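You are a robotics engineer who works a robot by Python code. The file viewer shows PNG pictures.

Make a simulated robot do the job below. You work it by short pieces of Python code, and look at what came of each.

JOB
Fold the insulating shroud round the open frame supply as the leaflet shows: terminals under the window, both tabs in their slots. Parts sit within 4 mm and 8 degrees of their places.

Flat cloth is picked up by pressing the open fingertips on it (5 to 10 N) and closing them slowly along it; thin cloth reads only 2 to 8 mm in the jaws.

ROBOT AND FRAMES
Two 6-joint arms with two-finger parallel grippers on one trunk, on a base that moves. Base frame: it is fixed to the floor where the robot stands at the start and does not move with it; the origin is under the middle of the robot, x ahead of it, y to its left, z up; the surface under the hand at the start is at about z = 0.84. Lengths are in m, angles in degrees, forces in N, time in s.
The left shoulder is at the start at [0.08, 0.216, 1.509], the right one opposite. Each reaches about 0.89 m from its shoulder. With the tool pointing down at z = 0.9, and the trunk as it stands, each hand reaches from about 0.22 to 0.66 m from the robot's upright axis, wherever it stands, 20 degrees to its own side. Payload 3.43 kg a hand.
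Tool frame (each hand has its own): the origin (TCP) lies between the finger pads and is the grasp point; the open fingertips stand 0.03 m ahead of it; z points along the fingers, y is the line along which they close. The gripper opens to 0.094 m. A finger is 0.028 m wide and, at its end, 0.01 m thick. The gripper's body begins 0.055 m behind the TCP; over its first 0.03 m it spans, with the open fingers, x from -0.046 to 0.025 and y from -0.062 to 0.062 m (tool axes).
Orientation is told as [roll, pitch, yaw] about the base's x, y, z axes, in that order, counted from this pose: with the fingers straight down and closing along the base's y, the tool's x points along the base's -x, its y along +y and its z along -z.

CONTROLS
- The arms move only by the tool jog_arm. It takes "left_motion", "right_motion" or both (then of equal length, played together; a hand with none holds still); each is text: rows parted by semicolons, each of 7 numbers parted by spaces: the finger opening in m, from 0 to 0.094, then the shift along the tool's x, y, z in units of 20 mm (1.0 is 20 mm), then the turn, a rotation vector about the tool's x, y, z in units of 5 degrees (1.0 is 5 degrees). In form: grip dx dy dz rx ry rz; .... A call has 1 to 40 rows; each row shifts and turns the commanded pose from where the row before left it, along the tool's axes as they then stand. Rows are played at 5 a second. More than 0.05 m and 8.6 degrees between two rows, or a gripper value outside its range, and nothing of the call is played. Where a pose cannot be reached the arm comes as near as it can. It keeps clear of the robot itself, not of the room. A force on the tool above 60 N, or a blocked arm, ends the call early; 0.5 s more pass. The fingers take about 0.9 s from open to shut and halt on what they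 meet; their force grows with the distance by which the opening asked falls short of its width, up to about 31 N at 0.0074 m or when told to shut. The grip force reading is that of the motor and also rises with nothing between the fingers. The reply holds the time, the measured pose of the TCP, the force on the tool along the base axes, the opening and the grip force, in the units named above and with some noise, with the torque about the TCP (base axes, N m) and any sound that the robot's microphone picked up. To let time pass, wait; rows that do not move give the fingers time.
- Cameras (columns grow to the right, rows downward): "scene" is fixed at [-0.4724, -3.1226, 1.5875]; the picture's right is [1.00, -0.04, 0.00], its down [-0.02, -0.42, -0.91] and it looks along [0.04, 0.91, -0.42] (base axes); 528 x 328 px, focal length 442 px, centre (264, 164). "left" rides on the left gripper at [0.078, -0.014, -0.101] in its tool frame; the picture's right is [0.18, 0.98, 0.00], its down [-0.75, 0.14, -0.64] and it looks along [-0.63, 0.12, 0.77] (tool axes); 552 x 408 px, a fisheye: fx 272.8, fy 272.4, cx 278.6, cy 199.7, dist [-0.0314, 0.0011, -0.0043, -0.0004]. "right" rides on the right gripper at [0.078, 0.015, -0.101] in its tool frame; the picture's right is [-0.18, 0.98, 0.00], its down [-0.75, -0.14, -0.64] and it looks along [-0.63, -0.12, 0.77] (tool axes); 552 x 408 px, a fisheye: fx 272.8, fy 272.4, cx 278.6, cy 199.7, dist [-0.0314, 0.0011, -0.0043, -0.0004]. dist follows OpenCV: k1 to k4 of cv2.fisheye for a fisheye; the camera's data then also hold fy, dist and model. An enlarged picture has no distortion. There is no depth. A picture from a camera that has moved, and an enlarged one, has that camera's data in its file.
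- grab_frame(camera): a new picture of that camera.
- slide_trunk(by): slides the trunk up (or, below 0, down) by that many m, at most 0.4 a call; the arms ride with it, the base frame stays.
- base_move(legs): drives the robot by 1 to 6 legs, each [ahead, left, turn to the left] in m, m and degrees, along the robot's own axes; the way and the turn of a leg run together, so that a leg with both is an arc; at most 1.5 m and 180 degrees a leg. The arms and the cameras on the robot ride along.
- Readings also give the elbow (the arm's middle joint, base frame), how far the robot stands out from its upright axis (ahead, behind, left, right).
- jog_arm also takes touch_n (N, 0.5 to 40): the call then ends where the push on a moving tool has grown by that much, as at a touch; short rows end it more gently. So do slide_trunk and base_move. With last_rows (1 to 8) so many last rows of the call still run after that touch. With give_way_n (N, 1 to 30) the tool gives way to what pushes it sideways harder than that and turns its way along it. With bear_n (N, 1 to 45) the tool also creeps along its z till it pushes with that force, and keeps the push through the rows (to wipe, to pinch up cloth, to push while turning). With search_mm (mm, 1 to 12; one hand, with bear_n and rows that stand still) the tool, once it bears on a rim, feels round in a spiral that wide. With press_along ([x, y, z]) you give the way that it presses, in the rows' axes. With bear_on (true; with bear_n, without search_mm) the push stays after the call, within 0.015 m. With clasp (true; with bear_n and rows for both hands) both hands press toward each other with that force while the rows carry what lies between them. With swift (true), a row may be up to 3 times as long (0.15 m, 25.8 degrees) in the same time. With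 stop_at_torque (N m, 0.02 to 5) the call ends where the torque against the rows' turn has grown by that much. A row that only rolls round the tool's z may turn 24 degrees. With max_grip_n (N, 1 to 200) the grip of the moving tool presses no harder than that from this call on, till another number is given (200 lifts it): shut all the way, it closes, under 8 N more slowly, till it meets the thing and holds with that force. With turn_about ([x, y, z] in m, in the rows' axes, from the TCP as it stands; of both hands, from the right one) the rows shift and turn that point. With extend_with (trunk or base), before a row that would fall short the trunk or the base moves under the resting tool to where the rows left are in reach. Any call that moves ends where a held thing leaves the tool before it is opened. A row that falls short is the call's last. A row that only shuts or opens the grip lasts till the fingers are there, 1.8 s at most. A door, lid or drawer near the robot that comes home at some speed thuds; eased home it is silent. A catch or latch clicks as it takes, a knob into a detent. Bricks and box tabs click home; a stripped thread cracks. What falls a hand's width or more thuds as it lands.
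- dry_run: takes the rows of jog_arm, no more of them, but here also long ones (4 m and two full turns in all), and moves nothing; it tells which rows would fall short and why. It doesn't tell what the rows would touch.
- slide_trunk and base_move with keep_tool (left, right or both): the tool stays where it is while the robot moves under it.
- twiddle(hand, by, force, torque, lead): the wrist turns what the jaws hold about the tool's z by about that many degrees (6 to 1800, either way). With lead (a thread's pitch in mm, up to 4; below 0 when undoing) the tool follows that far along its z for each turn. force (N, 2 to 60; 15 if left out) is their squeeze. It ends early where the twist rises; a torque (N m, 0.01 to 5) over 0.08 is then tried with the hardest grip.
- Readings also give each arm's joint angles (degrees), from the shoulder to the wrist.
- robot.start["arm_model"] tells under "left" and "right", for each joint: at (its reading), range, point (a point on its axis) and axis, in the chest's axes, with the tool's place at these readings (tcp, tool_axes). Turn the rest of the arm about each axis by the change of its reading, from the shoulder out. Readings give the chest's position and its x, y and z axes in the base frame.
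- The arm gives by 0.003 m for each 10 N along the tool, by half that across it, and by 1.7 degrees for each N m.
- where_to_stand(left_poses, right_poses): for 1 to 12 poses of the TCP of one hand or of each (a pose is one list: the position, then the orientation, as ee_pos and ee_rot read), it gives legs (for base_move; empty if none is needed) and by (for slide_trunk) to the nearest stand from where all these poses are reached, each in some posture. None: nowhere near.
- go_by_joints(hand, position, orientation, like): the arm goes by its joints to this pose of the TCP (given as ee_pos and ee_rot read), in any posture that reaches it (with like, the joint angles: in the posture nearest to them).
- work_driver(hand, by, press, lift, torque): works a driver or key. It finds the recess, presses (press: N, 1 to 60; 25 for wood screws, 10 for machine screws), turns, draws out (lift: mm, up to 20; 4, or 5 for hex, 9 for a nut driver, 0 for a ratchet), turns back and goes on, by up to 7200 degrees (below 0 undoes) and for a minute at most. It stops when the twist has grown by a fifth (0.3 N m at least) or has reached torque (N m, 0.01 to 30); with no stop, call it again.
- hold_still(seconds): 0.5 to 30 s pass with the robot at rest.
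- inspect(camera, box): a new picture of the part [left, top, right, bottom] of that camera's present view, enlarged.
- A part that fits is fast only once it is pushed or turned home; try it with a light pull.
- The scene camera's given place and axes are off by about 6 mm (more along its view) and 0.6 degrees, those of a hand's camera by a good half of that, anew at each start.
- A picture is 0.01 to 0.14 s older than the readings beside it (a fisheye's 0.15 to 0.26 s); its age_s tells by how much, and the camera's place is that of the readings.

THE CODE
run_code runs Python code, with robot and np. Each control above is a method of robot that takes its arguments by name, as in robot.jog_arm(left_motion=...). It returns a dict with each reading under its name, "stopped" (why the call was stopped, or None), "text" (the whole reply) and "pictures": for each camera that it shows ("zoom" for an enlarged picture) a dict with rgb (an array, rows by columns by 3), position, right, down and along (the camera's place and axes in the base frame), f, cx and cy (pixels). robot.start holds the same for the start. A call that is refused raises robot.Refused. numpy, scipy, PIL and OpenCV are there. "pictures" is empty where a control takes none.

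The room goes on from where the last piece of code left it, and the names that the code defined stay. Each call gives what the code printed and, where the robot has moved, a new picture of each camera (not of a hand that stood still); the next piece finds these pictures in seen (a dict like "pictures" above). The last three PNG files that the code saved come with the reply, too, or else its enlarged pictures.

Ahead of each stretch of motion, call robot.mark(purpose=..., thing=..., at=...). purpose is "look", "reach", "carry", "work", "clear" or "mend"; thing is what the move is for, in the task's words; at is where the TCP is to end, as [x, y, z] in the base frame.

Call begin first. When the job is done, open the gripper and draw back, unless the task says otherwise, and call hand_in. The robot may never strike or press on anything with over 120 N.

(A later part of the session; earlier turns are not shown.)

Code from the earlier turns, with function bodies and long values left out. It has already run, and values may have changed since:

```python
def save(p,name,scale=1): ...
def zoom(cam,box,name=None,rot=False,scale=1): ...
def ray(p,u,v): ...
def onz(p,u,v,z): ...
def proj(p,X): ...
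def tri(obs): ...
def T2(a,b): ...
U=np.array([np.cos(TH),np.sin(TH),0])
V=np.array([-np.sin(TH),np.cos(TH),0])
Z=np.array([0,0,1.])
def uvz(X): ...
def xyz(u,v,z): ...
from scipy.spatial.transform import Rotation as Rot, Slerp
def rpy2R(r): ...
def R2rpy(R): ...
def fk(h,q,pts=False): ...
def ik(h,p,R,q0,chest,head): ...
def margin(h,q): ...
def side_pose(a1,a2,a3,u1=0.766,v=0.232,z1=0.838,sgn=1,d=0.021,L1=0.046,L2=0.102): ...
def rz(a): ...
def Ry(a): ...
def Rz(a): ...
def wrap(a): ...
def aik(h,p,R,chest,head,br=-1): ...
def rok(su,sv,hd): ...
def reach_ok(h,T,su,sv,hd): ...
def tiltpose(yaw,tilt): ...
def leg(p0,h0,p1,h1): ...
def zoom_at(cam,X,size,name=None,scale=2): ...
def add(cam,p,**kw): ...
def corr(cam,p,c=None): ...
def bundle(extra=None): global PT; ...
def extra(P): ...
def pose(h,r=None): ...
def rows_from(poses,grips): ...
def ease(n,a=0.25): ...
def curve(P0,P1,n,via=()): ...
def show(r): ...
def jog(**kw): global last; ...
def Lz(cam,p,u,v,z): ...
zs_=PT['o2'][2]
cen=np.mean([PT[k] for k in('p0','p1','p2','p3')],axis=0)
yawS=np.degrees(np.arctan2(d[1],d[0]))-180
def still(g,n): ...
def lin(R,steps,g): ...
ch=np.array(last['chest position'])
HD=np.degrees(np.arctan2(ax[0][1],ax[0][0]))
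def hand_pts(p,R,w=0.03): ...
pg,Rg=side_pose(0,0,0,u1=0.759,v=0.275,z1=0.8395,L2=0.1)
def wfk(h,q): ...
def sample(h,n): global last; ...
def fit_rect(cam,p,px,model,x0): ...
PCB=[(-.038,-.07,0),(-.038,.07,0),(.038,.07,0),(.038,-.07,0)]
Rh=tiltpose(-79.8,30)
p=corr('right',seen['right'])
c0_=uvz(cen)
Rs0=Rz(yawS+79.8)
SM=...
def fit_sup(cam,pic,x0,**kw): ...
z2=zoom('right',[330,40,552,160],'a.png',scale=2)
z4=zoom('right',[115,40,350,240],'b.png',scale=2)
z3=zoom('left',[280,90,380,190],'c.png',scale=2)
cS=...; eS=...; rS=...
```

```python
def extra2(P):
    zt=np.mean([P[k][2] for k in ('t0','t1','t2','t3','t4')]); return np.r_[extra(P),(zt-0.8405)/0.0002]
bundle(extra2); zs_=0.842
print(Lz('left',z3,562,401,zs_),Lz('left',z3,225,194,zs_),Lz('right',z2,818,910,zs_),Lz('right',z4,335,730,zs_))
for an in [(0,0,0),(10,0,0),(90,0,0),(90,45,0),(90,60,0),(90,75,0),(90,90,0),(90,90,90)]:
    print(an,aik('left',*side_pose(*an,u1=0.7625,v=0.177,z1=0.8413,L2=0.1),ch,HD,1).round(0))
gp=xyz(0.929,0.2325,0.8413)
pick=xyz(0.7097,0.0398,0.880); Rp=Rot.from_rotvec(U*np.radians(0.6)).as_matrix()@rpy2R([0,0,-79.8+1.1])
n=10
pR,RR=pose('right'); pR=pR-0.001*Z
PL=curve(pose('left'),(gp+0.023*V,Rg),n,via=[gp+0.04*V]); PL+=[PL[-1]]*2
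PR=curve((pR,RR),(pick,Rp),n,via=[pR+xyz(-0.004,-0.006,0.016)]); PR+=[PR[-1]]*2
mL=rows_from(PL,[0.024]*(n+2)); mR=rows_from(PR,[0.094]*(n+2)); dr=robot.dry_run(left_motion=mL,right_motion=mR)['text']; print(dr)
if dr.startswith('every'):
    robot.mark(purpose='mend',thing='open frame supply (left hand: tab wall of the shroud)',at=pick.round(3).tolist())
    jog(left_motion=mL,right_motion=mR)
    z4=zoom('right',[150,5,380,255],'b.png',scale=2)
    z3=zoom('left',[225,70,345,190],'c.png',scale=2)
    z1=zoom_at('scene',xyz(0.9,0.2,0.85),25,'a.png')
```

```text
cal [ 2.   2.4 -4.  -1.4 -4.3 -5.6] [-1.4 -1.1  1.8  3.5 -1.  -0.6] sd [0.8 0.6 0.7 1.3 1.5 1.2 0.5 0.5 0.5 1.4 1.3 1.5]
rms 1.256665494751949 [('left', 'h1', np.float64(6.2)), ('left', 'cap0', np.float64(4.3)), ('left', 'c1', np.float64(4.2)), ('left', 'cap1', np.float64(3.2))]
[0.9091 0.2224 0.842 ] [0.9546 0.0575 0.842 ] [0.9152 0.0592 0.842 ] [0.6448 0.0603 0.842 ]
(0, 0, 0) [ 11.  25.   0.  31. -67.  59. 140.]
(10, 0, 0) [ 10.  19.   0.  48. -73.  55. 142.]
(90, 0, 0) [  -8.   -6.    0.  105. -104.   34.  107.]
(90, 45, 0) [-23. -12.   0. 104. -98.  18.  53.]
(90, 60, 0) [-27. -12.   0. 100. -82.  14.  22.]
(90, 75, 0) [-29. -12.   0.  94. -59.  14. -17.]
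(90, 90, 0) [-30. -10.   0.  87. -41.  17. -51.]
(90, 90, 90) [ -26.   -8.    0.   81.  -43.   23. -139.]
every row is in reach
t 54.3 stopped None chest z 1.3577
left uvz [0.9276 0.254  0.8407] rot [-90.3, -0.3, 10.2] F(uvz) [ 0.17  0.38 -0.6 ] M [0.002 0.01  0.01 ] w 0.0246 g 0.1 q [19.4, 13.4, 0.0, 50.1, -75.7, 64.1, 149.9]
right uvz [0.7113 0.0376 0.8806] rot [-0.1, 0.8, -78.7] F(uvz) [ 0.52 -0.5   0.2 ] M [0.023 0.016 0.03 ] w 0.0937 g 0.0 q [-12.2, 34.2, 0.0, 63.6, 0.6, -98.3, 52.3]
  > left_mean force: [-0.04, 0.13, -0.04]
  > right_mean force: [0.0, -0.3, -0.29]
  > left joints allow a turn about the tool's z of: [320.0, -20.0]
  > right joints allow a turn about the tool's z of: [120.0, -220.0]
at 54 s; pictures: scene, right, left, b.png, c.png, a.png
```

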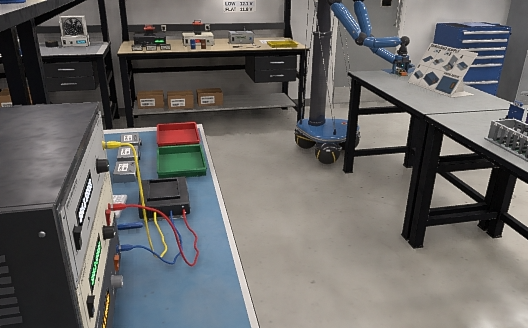

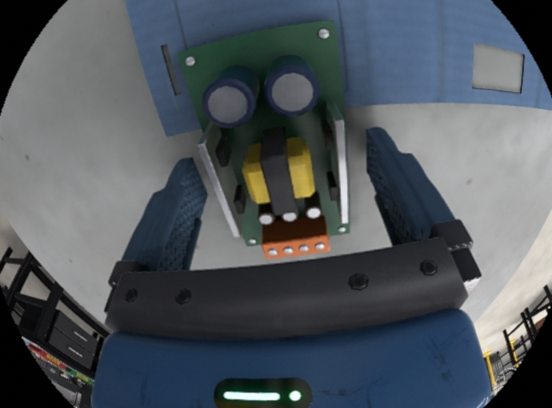

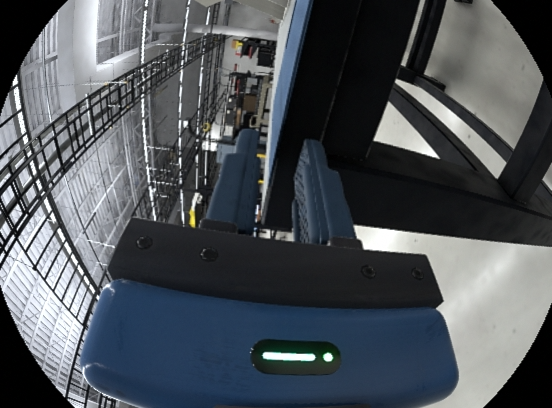

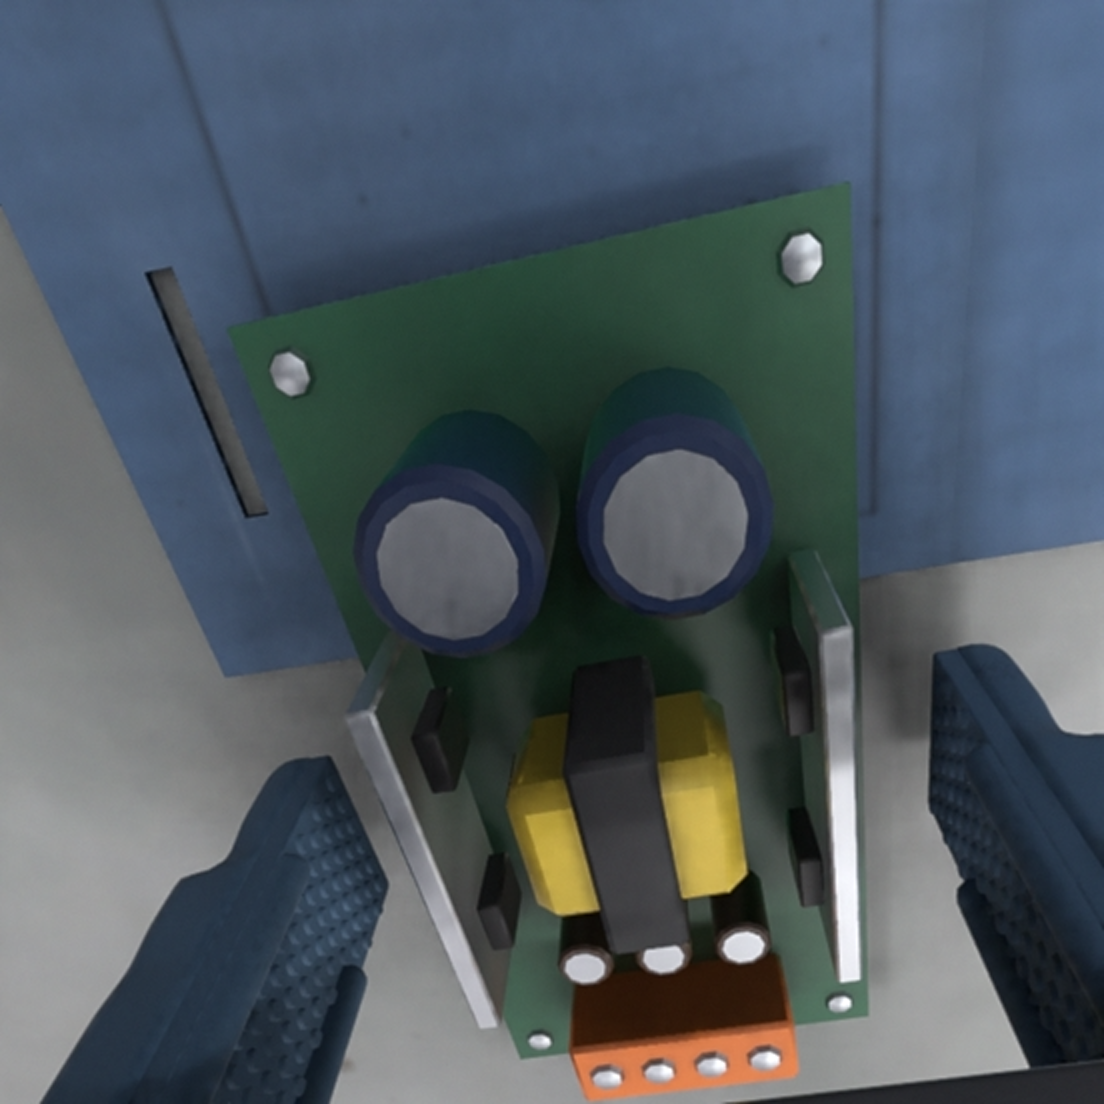

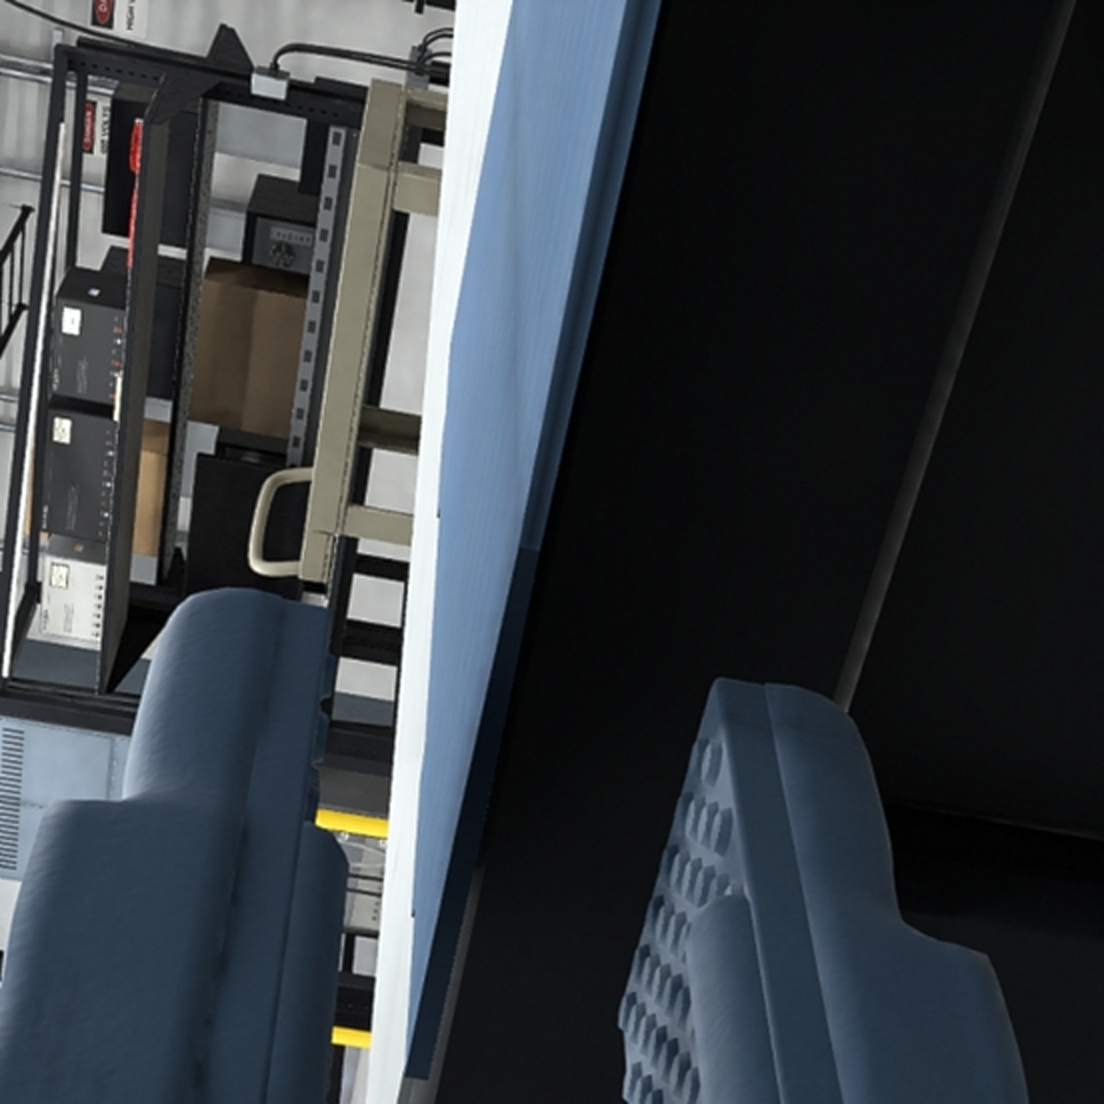

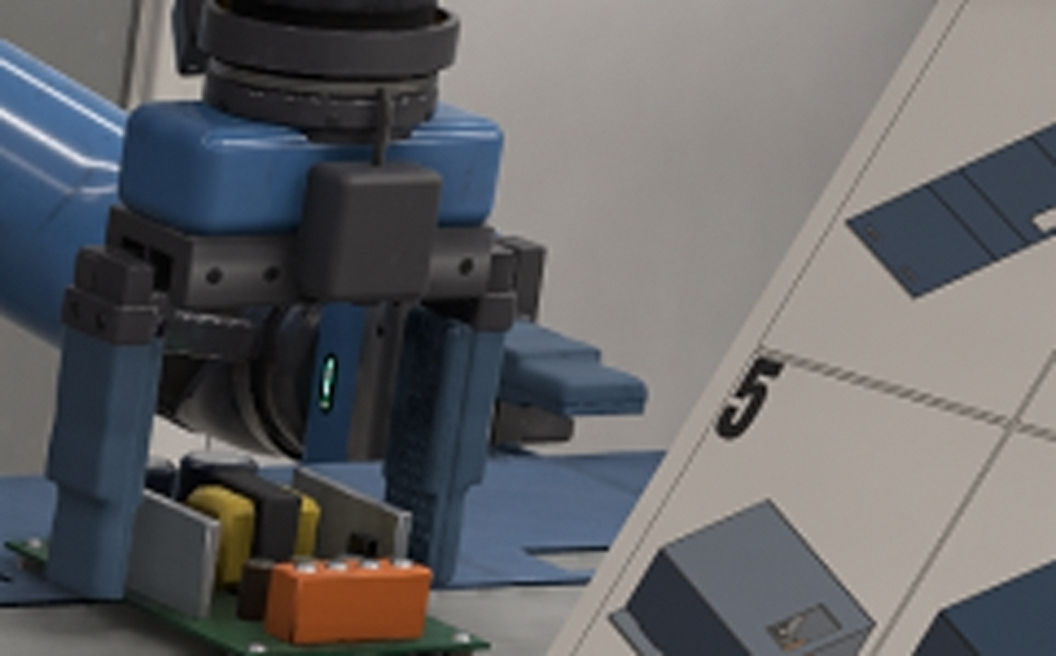

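```python
def Lv(cam,p,u,v,v0):
    o,d=ray(corr(cam,p),u/2,v/2); o=uvz(o); d=uvz(d); return o+d*(v0-o[1])/d[1]
print('k3',Lv('left',z3,520,546,0.2215),'end',Lv('left',z3,404,1077,0.2215),'tips',Lv('left',z3,329,606,0.224),Lv('left',z3,717,679,0.224),Lv('left',z3,620,1027,0.224))
print('c0',Lz('right',z4,224,677,zs_),'o3',Lz('right',z4,875,513,zs_),Lz('right',z4,881,0,zs_),Lz('right',z4,1103,541,zs_),Lz('right',z4,0,205,zs_))
gp=xyz(0.9292,0.2325,0.8413)
PL=curve(pose('left'),(gp,Rg),5); PL+=[PL[-1]]
jog(left_motion=rows_from(PL,[0.024,0.024,0.02,0.016,0.016,0.016]),right_motion=still(0.060,6))
Rr=pose('right')[1]
jog(right_motion=lin(Rr,[0.002*Z,0.003*Z,0.003*Z,0.002*Z,0*Z],0.060))
jog(left_motion=still(0.0,1),max_grip_n=20)
z3=zoom('left',[225,80,355,230],'c.png',scale=2)
```

```text
k3 [0.9093 0.2215 0.8401] end [0.9541 0.2215 0.8408] tips [0.9146 0.224  0.8519] [0.915  0.224  0.8255] [0.9444 0.224  0.8257]
c0 [0.6466 0.0615 0.842 ] o3 [0.7523 0.0703 0.842 ] [0.7525 0.1242 0.842 ] [0.7858 0.0607 0.842 ] [0.6468 0.1239 0.842 ]
t 55.7 stopped None chest z 1.3577
left uvz [0.931  0.2337 0.8399] rot [-89.7, 0.2, 10.1] F(uvz) [ 0.14 -0.33  0.5 ] M [ 0.018 -0.013 -0.02 ] w 0.0161 g 0.0 q [17.1, 15.8, 0.0, 47.0, -74.5, 61.9, 149.2]
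right uvz [0.7115 0.0374 0.8809] rot [0.0, 0.9, -78.7] F(uvz) [-0.77  0.24  1.  ] M [ 0.035  0.024 -0.01 ] w 0.0636 g 15.4 q [-12.2, 34.2, 0.0, 63.5, 0.6, -98.2, 52.4]
  > left joints allow a turn about the tool's z of: [320.0, -20.0]
  > right joints allow a turn about the tool's z of: [120.0, -220.0]
t 56.8 stopped None chest z 1.3577
left uvz [0.9312 0.2335 0.8395] rot [-89.7, 0.3, 10.1] F(uvz) [-0.49  0.09  0.8 ] M [ 0.006 -0.021  0.01 ] w 0.0161 g 0.1 q [17.1, 15.8, 0.0, 47.1, -74.5, 61.9, 149.2]
right uvz [0.7104 0.0391 0.8891] rot [-0.1, 0.8, -78.6] F(uvz) [ 0.37  0.34 -1.5 ] M [-0.03   0.005 -0.01 ] w 0.0636 g 15.5 q [-12.3, 34.1, 0.0, 65.4, 0.6, -99.9, 52.4]
  > right joints allow a turn about the tool's z of: [120.0, -220.0]
t 58.1 stopped None chest z 1.3578
left uvz [0.9301 0.2326 0.8411] rot [-89.8, 0.2, 10.1] F(uvz) [-0.72  0.54  1.5 ] M [-0.114 -0.01  -0.02 ] w 0.0009 g 30.7 q [17.0, 15.8, 0.0, 47.0, -74.4, 61.9, 149.1]
right uvz [0.7102 0.0393 0.889 ] rot [-0.1, 0.8, -78.7] F(uvz) [ 0.46 -0.29 -1.9 ] M [0.017 0.038 0.   ] w 0.0636 g 15.3 q [-12.3, 34.1, 0.0, 65.3, 0.6, -99.9, 52.4]
  > left_mean force: [-0.38, 0.18, 0.65]
  > right_mean force: [-0.09, -0.33, -2.4]
  > left joints allow a turn about the tool's z of: [320.0, -20.0]
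at 58 s; pictures: scene, right, left, c.png
```

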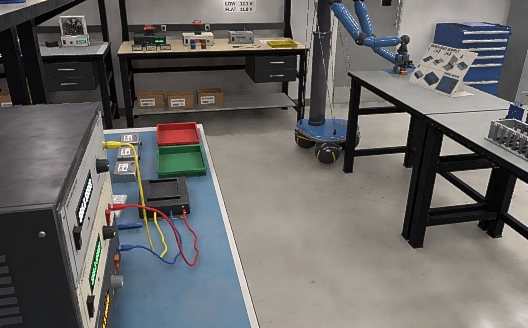

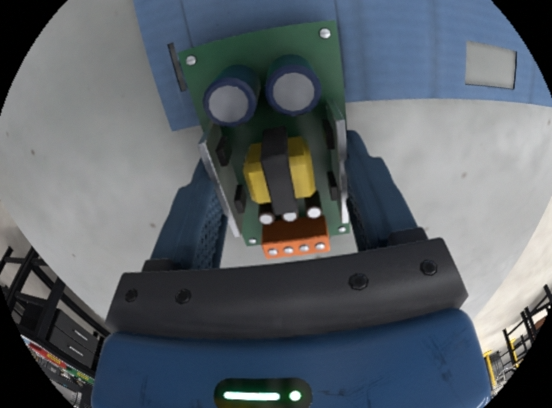

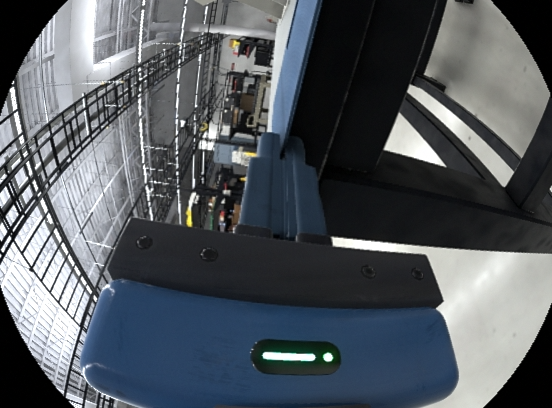

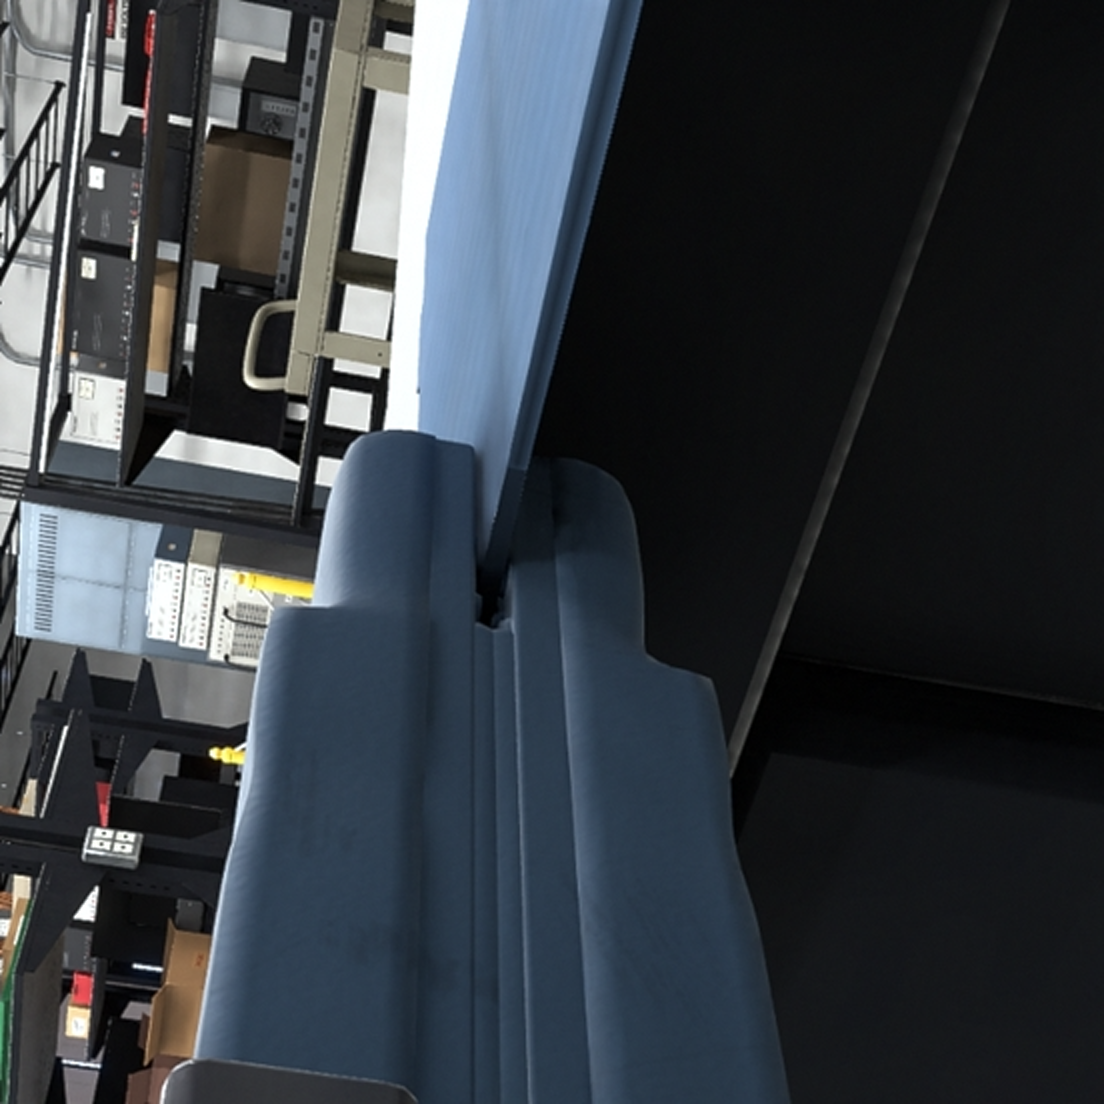

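```python
G=dict(u1=0.7631,z1=0.8413,d=0.021,L1=0.046,L2=0.100)
def SP(a1,a2=0,a3=0,v=0.2328): return side_pose(a1,a2,a3,v=v,**G)
robot.mark(purpose='carry',thing='insulating shroud: back onto the table under the supply',at=SP(9.5,v=0.18)[0].round(3).tolist())
P0=(xyz(0.9305,0.233,0.8403),pose('left')[1])
P=[P0]+[SP(9.5*s) for s in ease(6)[1:]]; P+=[P[-1]]*3
jog(left_motion=rows_from(P,[0.0]*(len(P)-1)))
z3=zoom('left',[200,0,400,200],'c.png',scale=2)
z1=zoom_at('scene',xyz(0.78,0.13,0.85),40,'a.png')
```

```text
t 60.0 stopped None chest z 1.3577
left uvz [0.927  0.2311 0.8701] rot [-90.1, -9.7, 10.2] F(uvz) [ 0.66  0.29 -0.7 ] M [0.012 0.008 0.02 ] w 0.0009 g 31.3 q [16.6, 11.7, 0.0, 58.6, -77.9, 59.8, 147.3]
right uvz [0.7103 0.0391 0.8889] rot [-0.1, 0.8, -78.7] F(uvz) [-0.44  0.38 -1.9 ] M [-0.015 -0.028 -0.05 ] w 0.0636 g 15.0 q [-12.3, 34.1, 0.0, 65.3, 0.6, -99.9, 52.4]
  > left_mean force: [-0.01, 0.11, 0.01]
  > right_mean force: [0.26, 0.1, -2.43]
  > left joints allow a turn about the tool's z of: [320.0, -20.0]
at 60 s; pictures: scene, left, c.png, a.png
```

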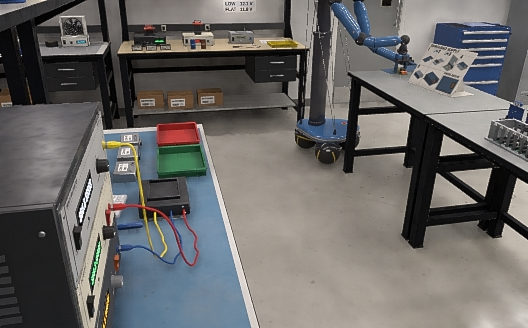

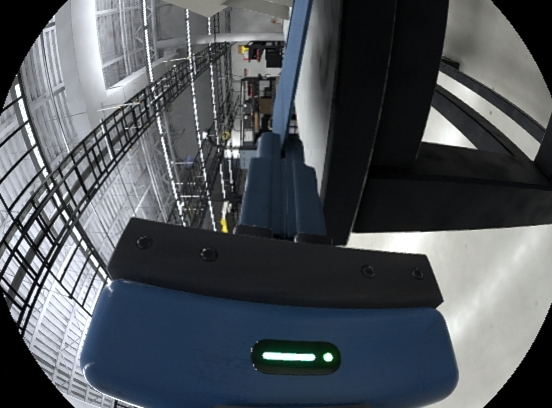

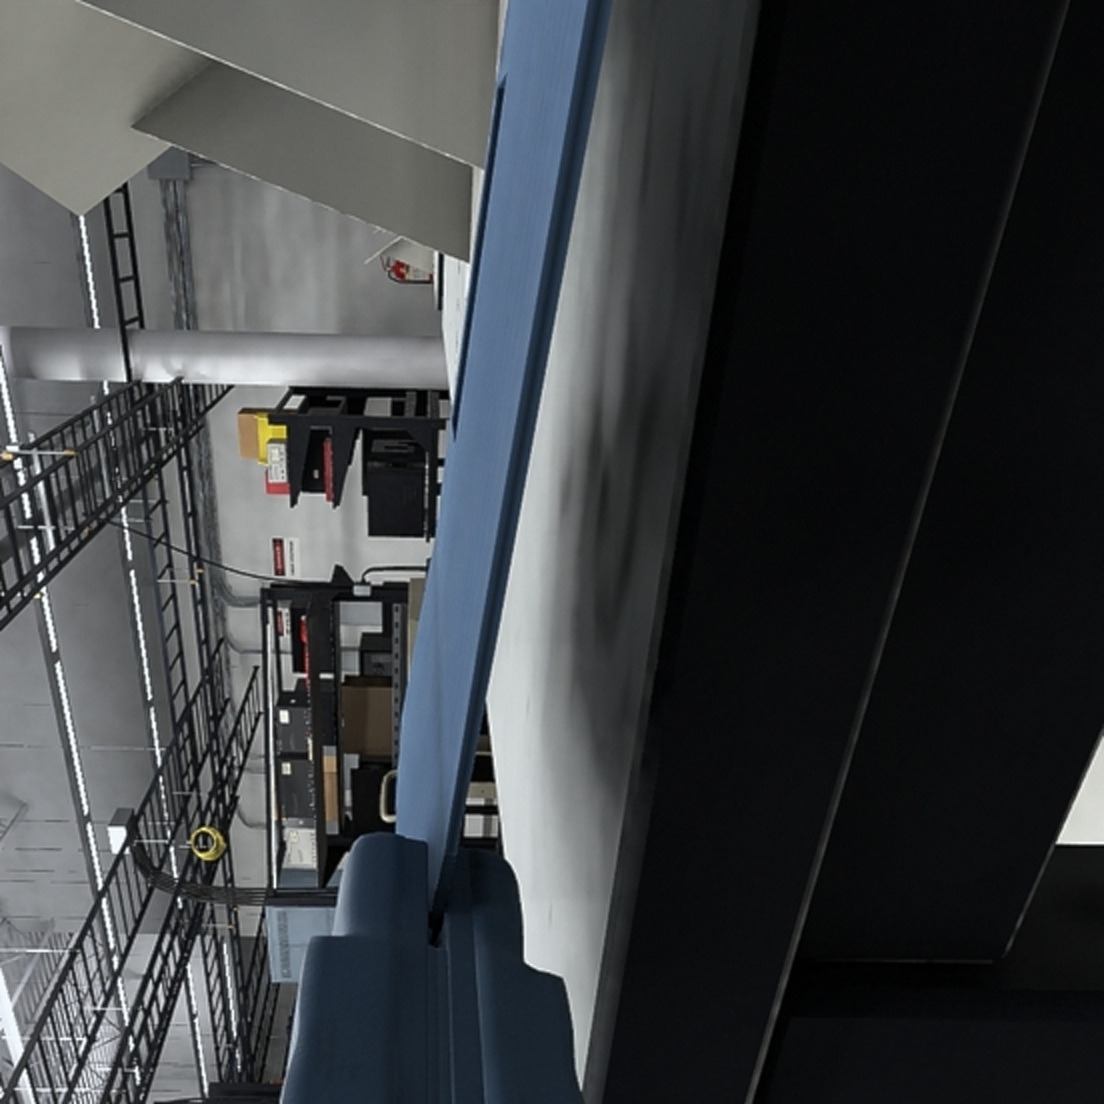

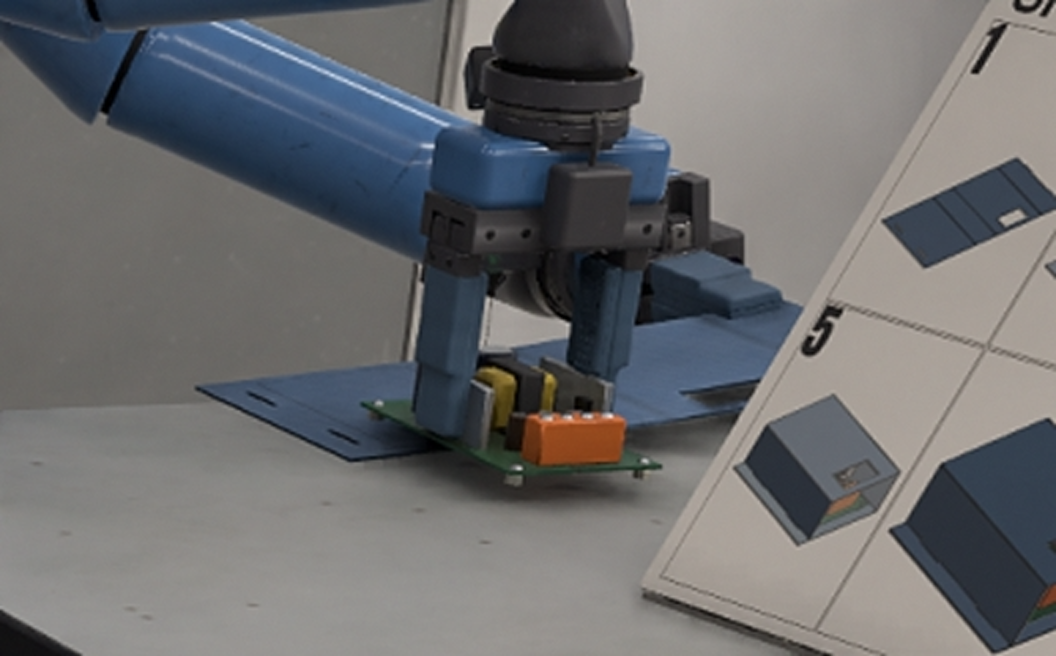

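```python
z3=zoom('left',[200,0,400,12],'c.png',scale=2)
z2=zoom('right',[340,0,552,130],'b.png',scale=2)
z1=zoom_at('scene',xyz(0.76,0.1,0.85),25,'a.png')
```

```text
at 60 s; pictures: c.png, b.png, a.png
```

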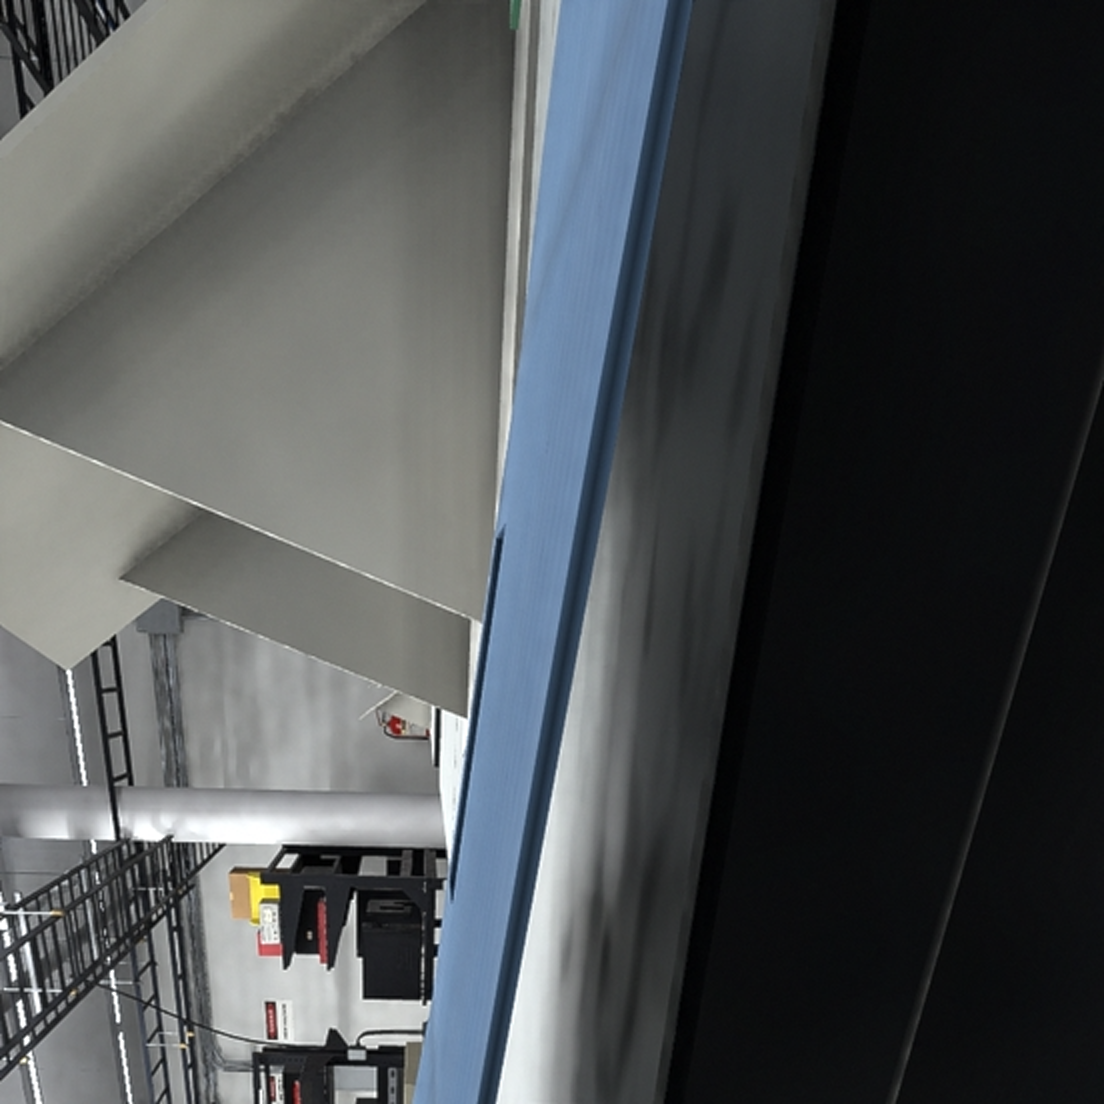

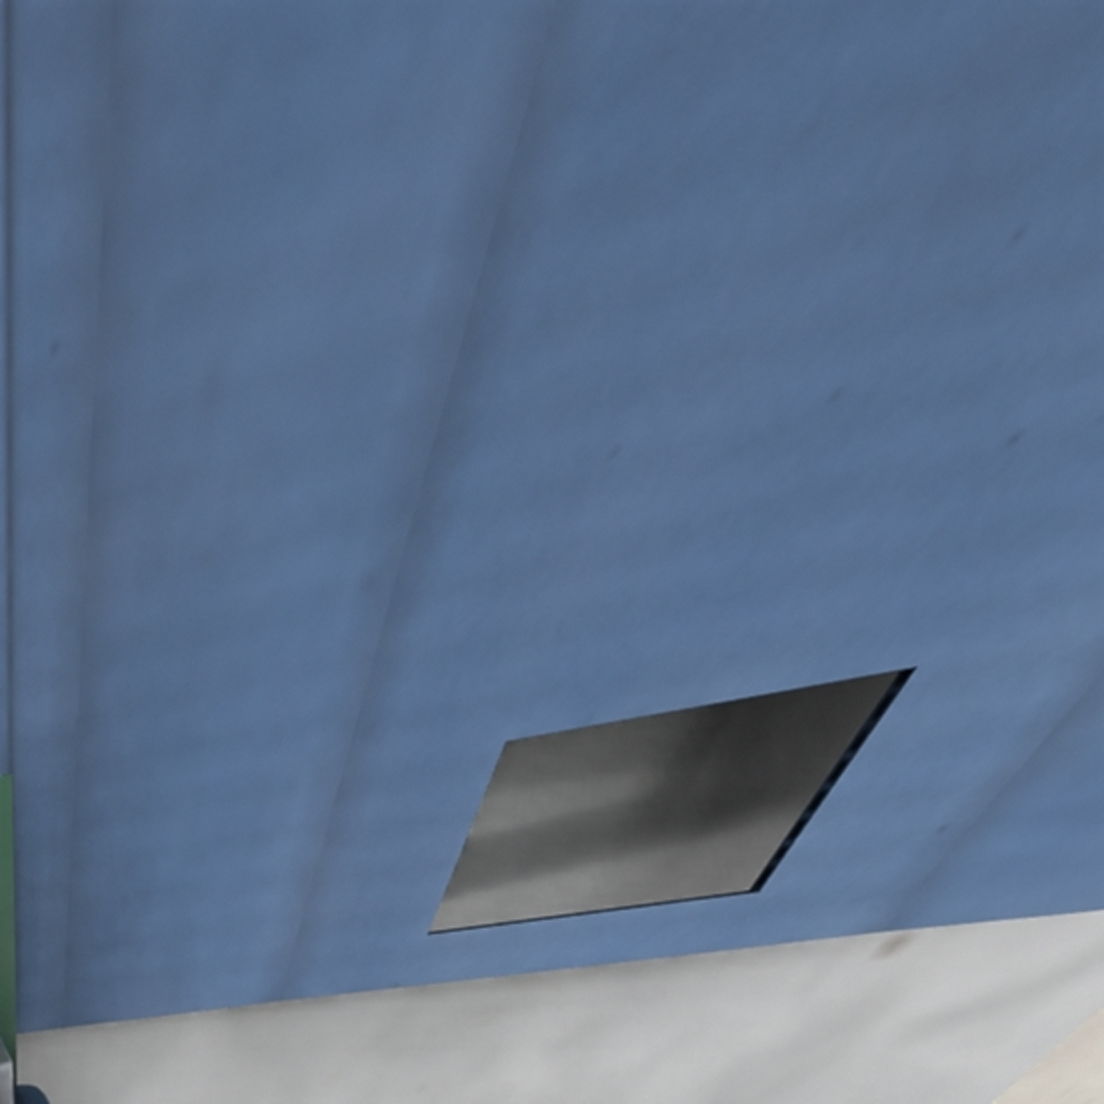

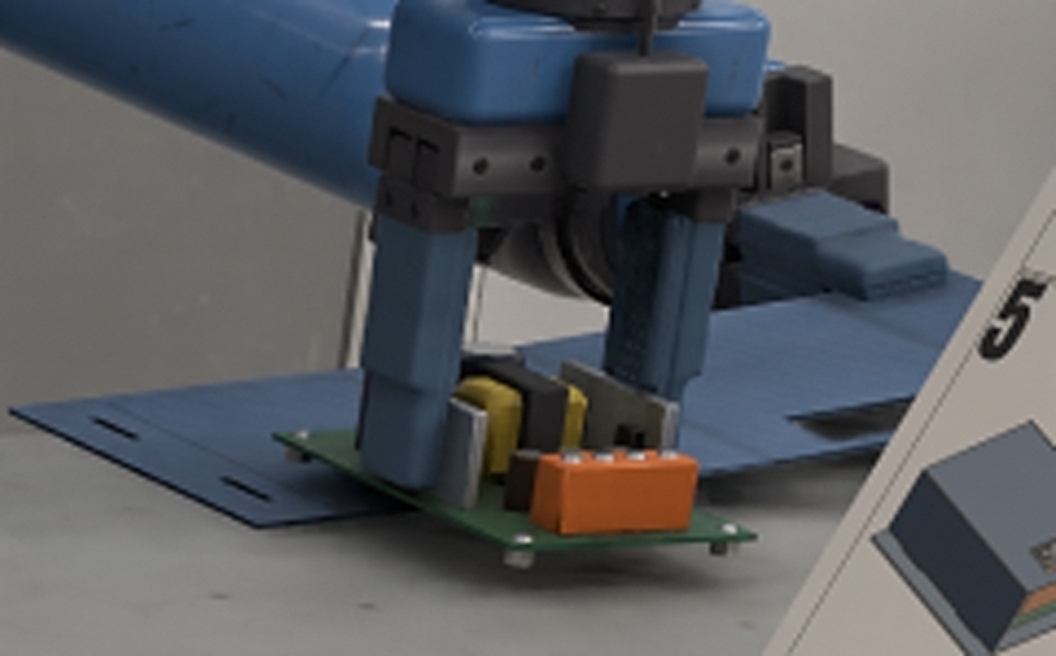

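```python
print([Lv('right',z2,*q,0.0600) for q in [(66,1028),(284,1001),(885,933)]],[Lv('left',z3,*q,0.2205) for q in [(664,0),(480,1100)]])
n=10
PL=[SP(9.5,v=0.2328-0.052*s) for s in ease(n)]; PL=[PL[0]]+PL+[PL[-1]]*3
pR,RR=pose('right'); tgt=xyz(0.7122,0.0885,0.8925)
PR=curve((pR,RR),(tgt,rpy2R([0,0,-79.8])),n+1,via=[pR+xyz(0,0.005,0.006)]); PR+=[PR[-1]]*3
robot.mark(purpose='carry',thing='open frame supply onto the outline of the shroud',at=(tgt-0.012*Z).round(3).tolist())
jog(left_motion=rows_from(PL,[0.0]*14),right_motion=rows_from(PR,[0.060]*14))
z4=zoom('right',[130,5,380,255],'b.png',scale=2)
z2=zoom('right',[330,0,552,230],'c.png',scale=2)
z1=zoom_at('scene',xyz(0.76,0.1,0.85),30,'a.png')
```

```text
[array([0.7613, 0.06  , 0.8472]), array([0.8082, 0.06  , 0.8519]), array([0.9084, 0.06  , 0.8651])] [array([0.8144, 0.2205, 0.8551]), array([0.8806, 0.2205, 0.863 ])]
t 63.3 stopped None chest z 1.3577
left uvz [0.9284 0.1803 0.8709] rot [-90.1, -9.7, 10.2] F(uvz) [ 0.78  0.37 -0.8 ] M [0.057 0.091 0.   ] w 0.0009 g 30.4 q [10.8, 18.3, 0.0, 49.3, -73.2, 55.3, 142.6]
right uvz [0.7119 0.0876 0.8933] rot [0.2, 0.2, -79.6] F(uvz) [ 0.56  0.31 -2.4 ] M [ 0.017  0.038 -0.02 ] w 0.0636 g 15.9 q [-16.8, 28.9, 0.0, 75.0, 0.3, -103.7, 57.9]
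  > left_mean force: [-0.03, 0.06, 0.16]
  > right_mean force: [0.12, -0.04, -2.19]
  > left joints allow a turn about the tool's z of: [310.0, -30.0]
  > right joints allow a turn about the tool's z of: [110.0, -230.0]
at 63 s; pictures: scene, right, left, b.png, c.png, a.png
```

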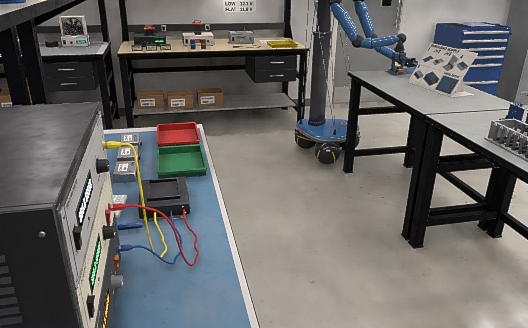

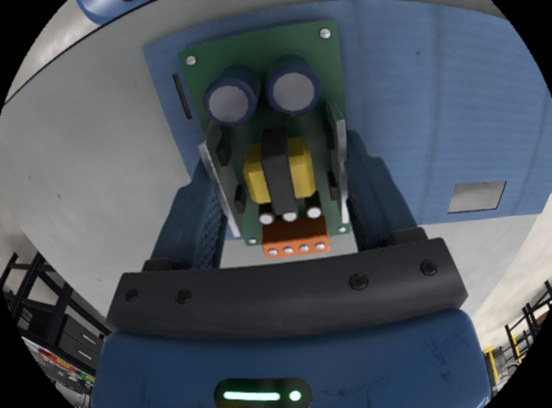

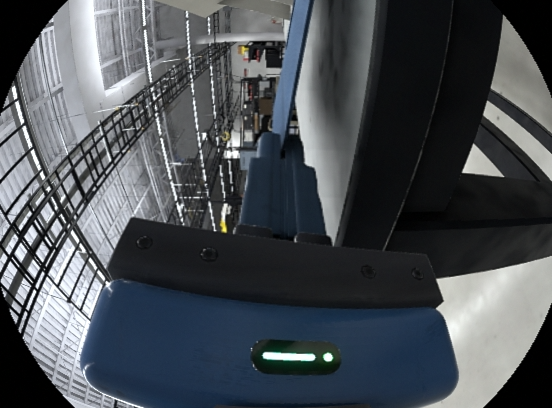

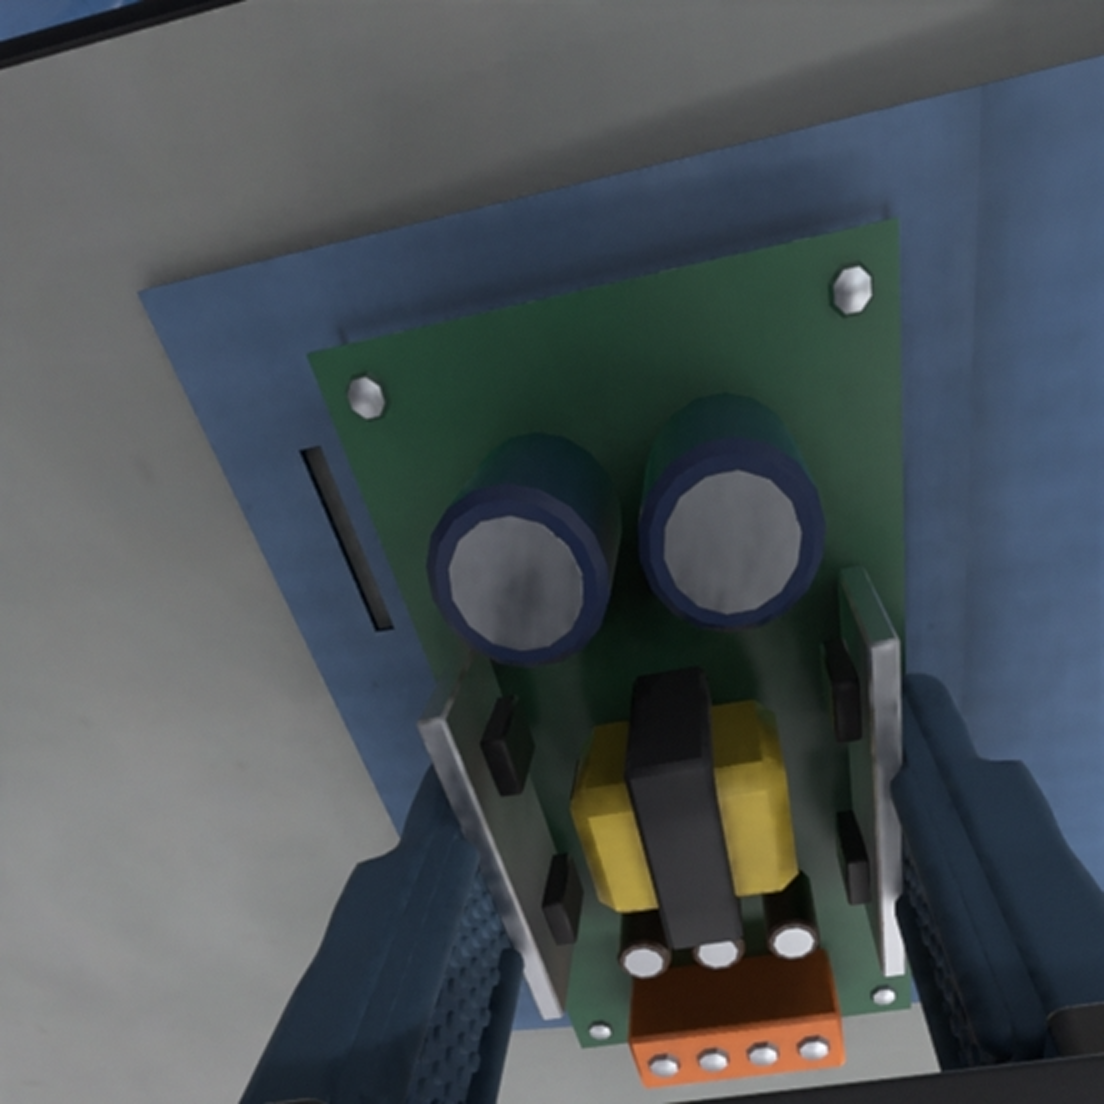

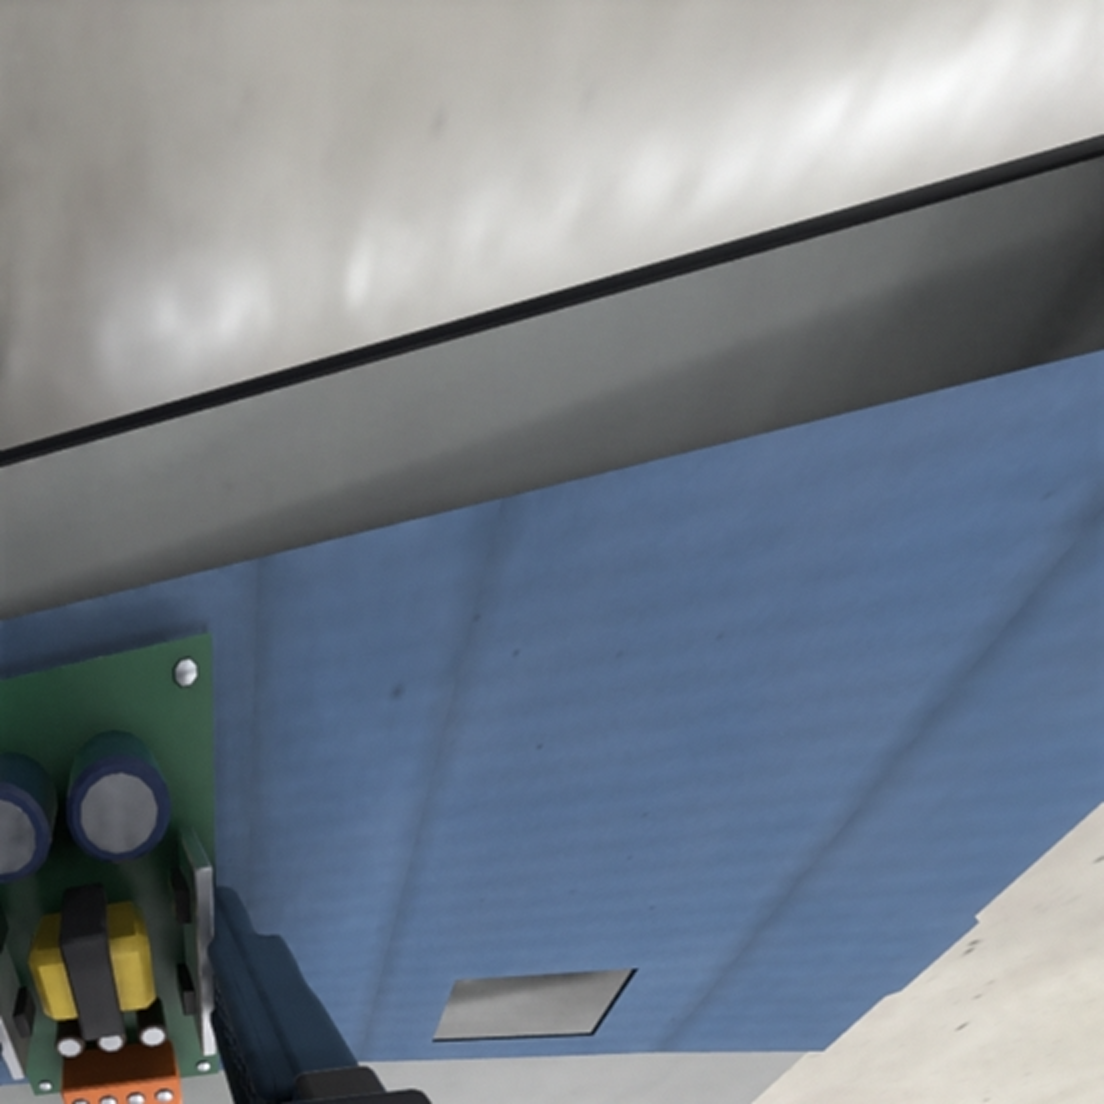

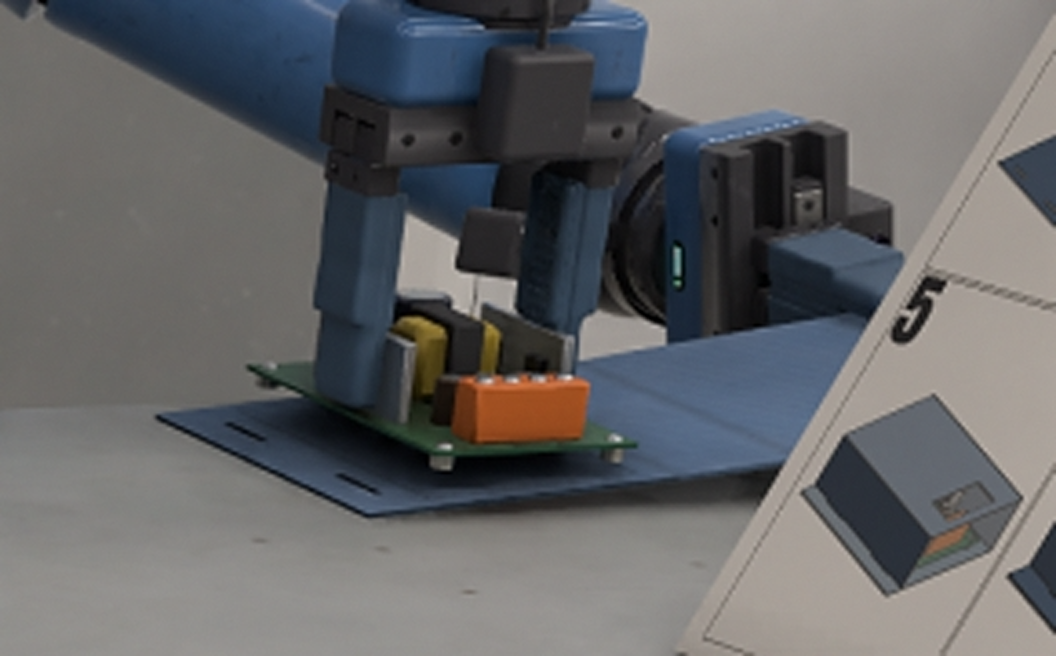

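```python
# base panel model, origin at outline centre, top face
BM=dict(c1=(-0.0661,0.08,0),c0=(-0.0661,-0.08,0),o1=(-0.0386,0.0706,0),o2=(0.0386,0.0706,0),o0=(-0.0386,-0.0706,0),o3=(0.0386,-0.0706,0),k1=(0.0494,0.08,0),k1b=(0.0494,-0.08,0),sa=(-0.0524,0.057,0),sb=(-0.0524,0.027,0),sc=(-0.0489,0.027,0),sd=(-0.0489,0.057,0),se=(-0.0524,-0.027,0),sf=(-0.0524,-0.057,0),sg=(-0.0489,-0.057,0),sh=(-0.0489,-0.027,0))
def fit_base(cam,pic,x0,**kw): return fit_rect(cam,pic,np.array(list(kw.values()))/2,[BM[k] for k in kw],x0)
cb,rb,eb=fit_base('right',z4,[0.712,0.09,0.844],c1=(138,293),o1=(340,326),o2=(888,203),k1=(980,86),sa=(299,451),sb=(375,632),sc=(394,629),sd=(321,446)); print(cb,rb,eb)
c_,r_,e_=fit_rect('right',z4,np.array([(582,1048),(306,354),(899,219),(912,1008)])/2,PCB,[0.71,0.09,0.86]); print(c_,r_,e_)
print(Lz('right',z4,138,293,zs_),Lz('right',z4,399,836,zs_),Lz('right',z4,340,326,zs_+.0012),Lz('right',z4,888,203,zs_+.0047),Lz('right',z4,980,86,zs_+.0052),Lz('right',z4,520,1030,zs_+.0008))
```

```text
[0.7138 0.0884 0.8481] [-0.0778 -4.1544 -0.061 ] 1.524006944675989
[0.7134 0.0879 0.8616] [ 0.4522 -0.3116  0.0352] 0.3701566318834466
[0.6473 0.1683 0.842 ] [0.6471 0.0713 0.842 ] [0.6746 0.1594 0.8432] [0.7531 0.159  0.8467] [0.7645 0.1683 0.8472] [0.6545 0.0076 0.8428]
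at 63 s; pictures: none, as the robot has not moved
```

```python
pR,RR=pose('right'); Rn=Rot.from_rotvec(np.radians(-0.35*U+0.25*V)).as_matrix()@RR
PR=curve((pR,RR),(pR+xyz(0.0002,0.0005,-0.0142),Rn),7); PR+=[PR[-1]]*3
jog(right_motion=rows_from(PR,[0.060]*10))
z4=zoom('right',[130,5,380,255],'b.png',scale=2)
z1=zoom_at('scene',xyz(0.76,0.1,0.85),30,'a.png')
```

```text
t 65.4 stopped None chest z 1.3583
left uvz [0.9278 0.1809 0.8712] rot [-90.1, -9.8, 10.4] F(uvz) [-0.21 -0.06 -1.2 ] M [ 0.051  0.001 -0.04 ] w 0.0009 g 30.8 q [10.8, 18.2, 0.0, 49.5, -73.4, 55.2, 142.6]
right uvz [0.7121 0.0865 0.8813] rot [0.0, 0.0, -79.7] F(uvz) [-1.96  2.08  4.9 ] M [-0.002 -0.01   0.02 ] w 0.0636 g 15.6 q [-16.9, 29.0, 0.0, 72.6, 0.0, -101.5, 57.9]
  > left_mean force: [-0.17, -0.54, -0.8]
  > right_mean force: [-1.17, 0.27, 5.07]
  > right joints allow a turn about the tool's z of: [110.0, -230.0]
at 65 s; pictures: scene, right, b.png, a.png
```

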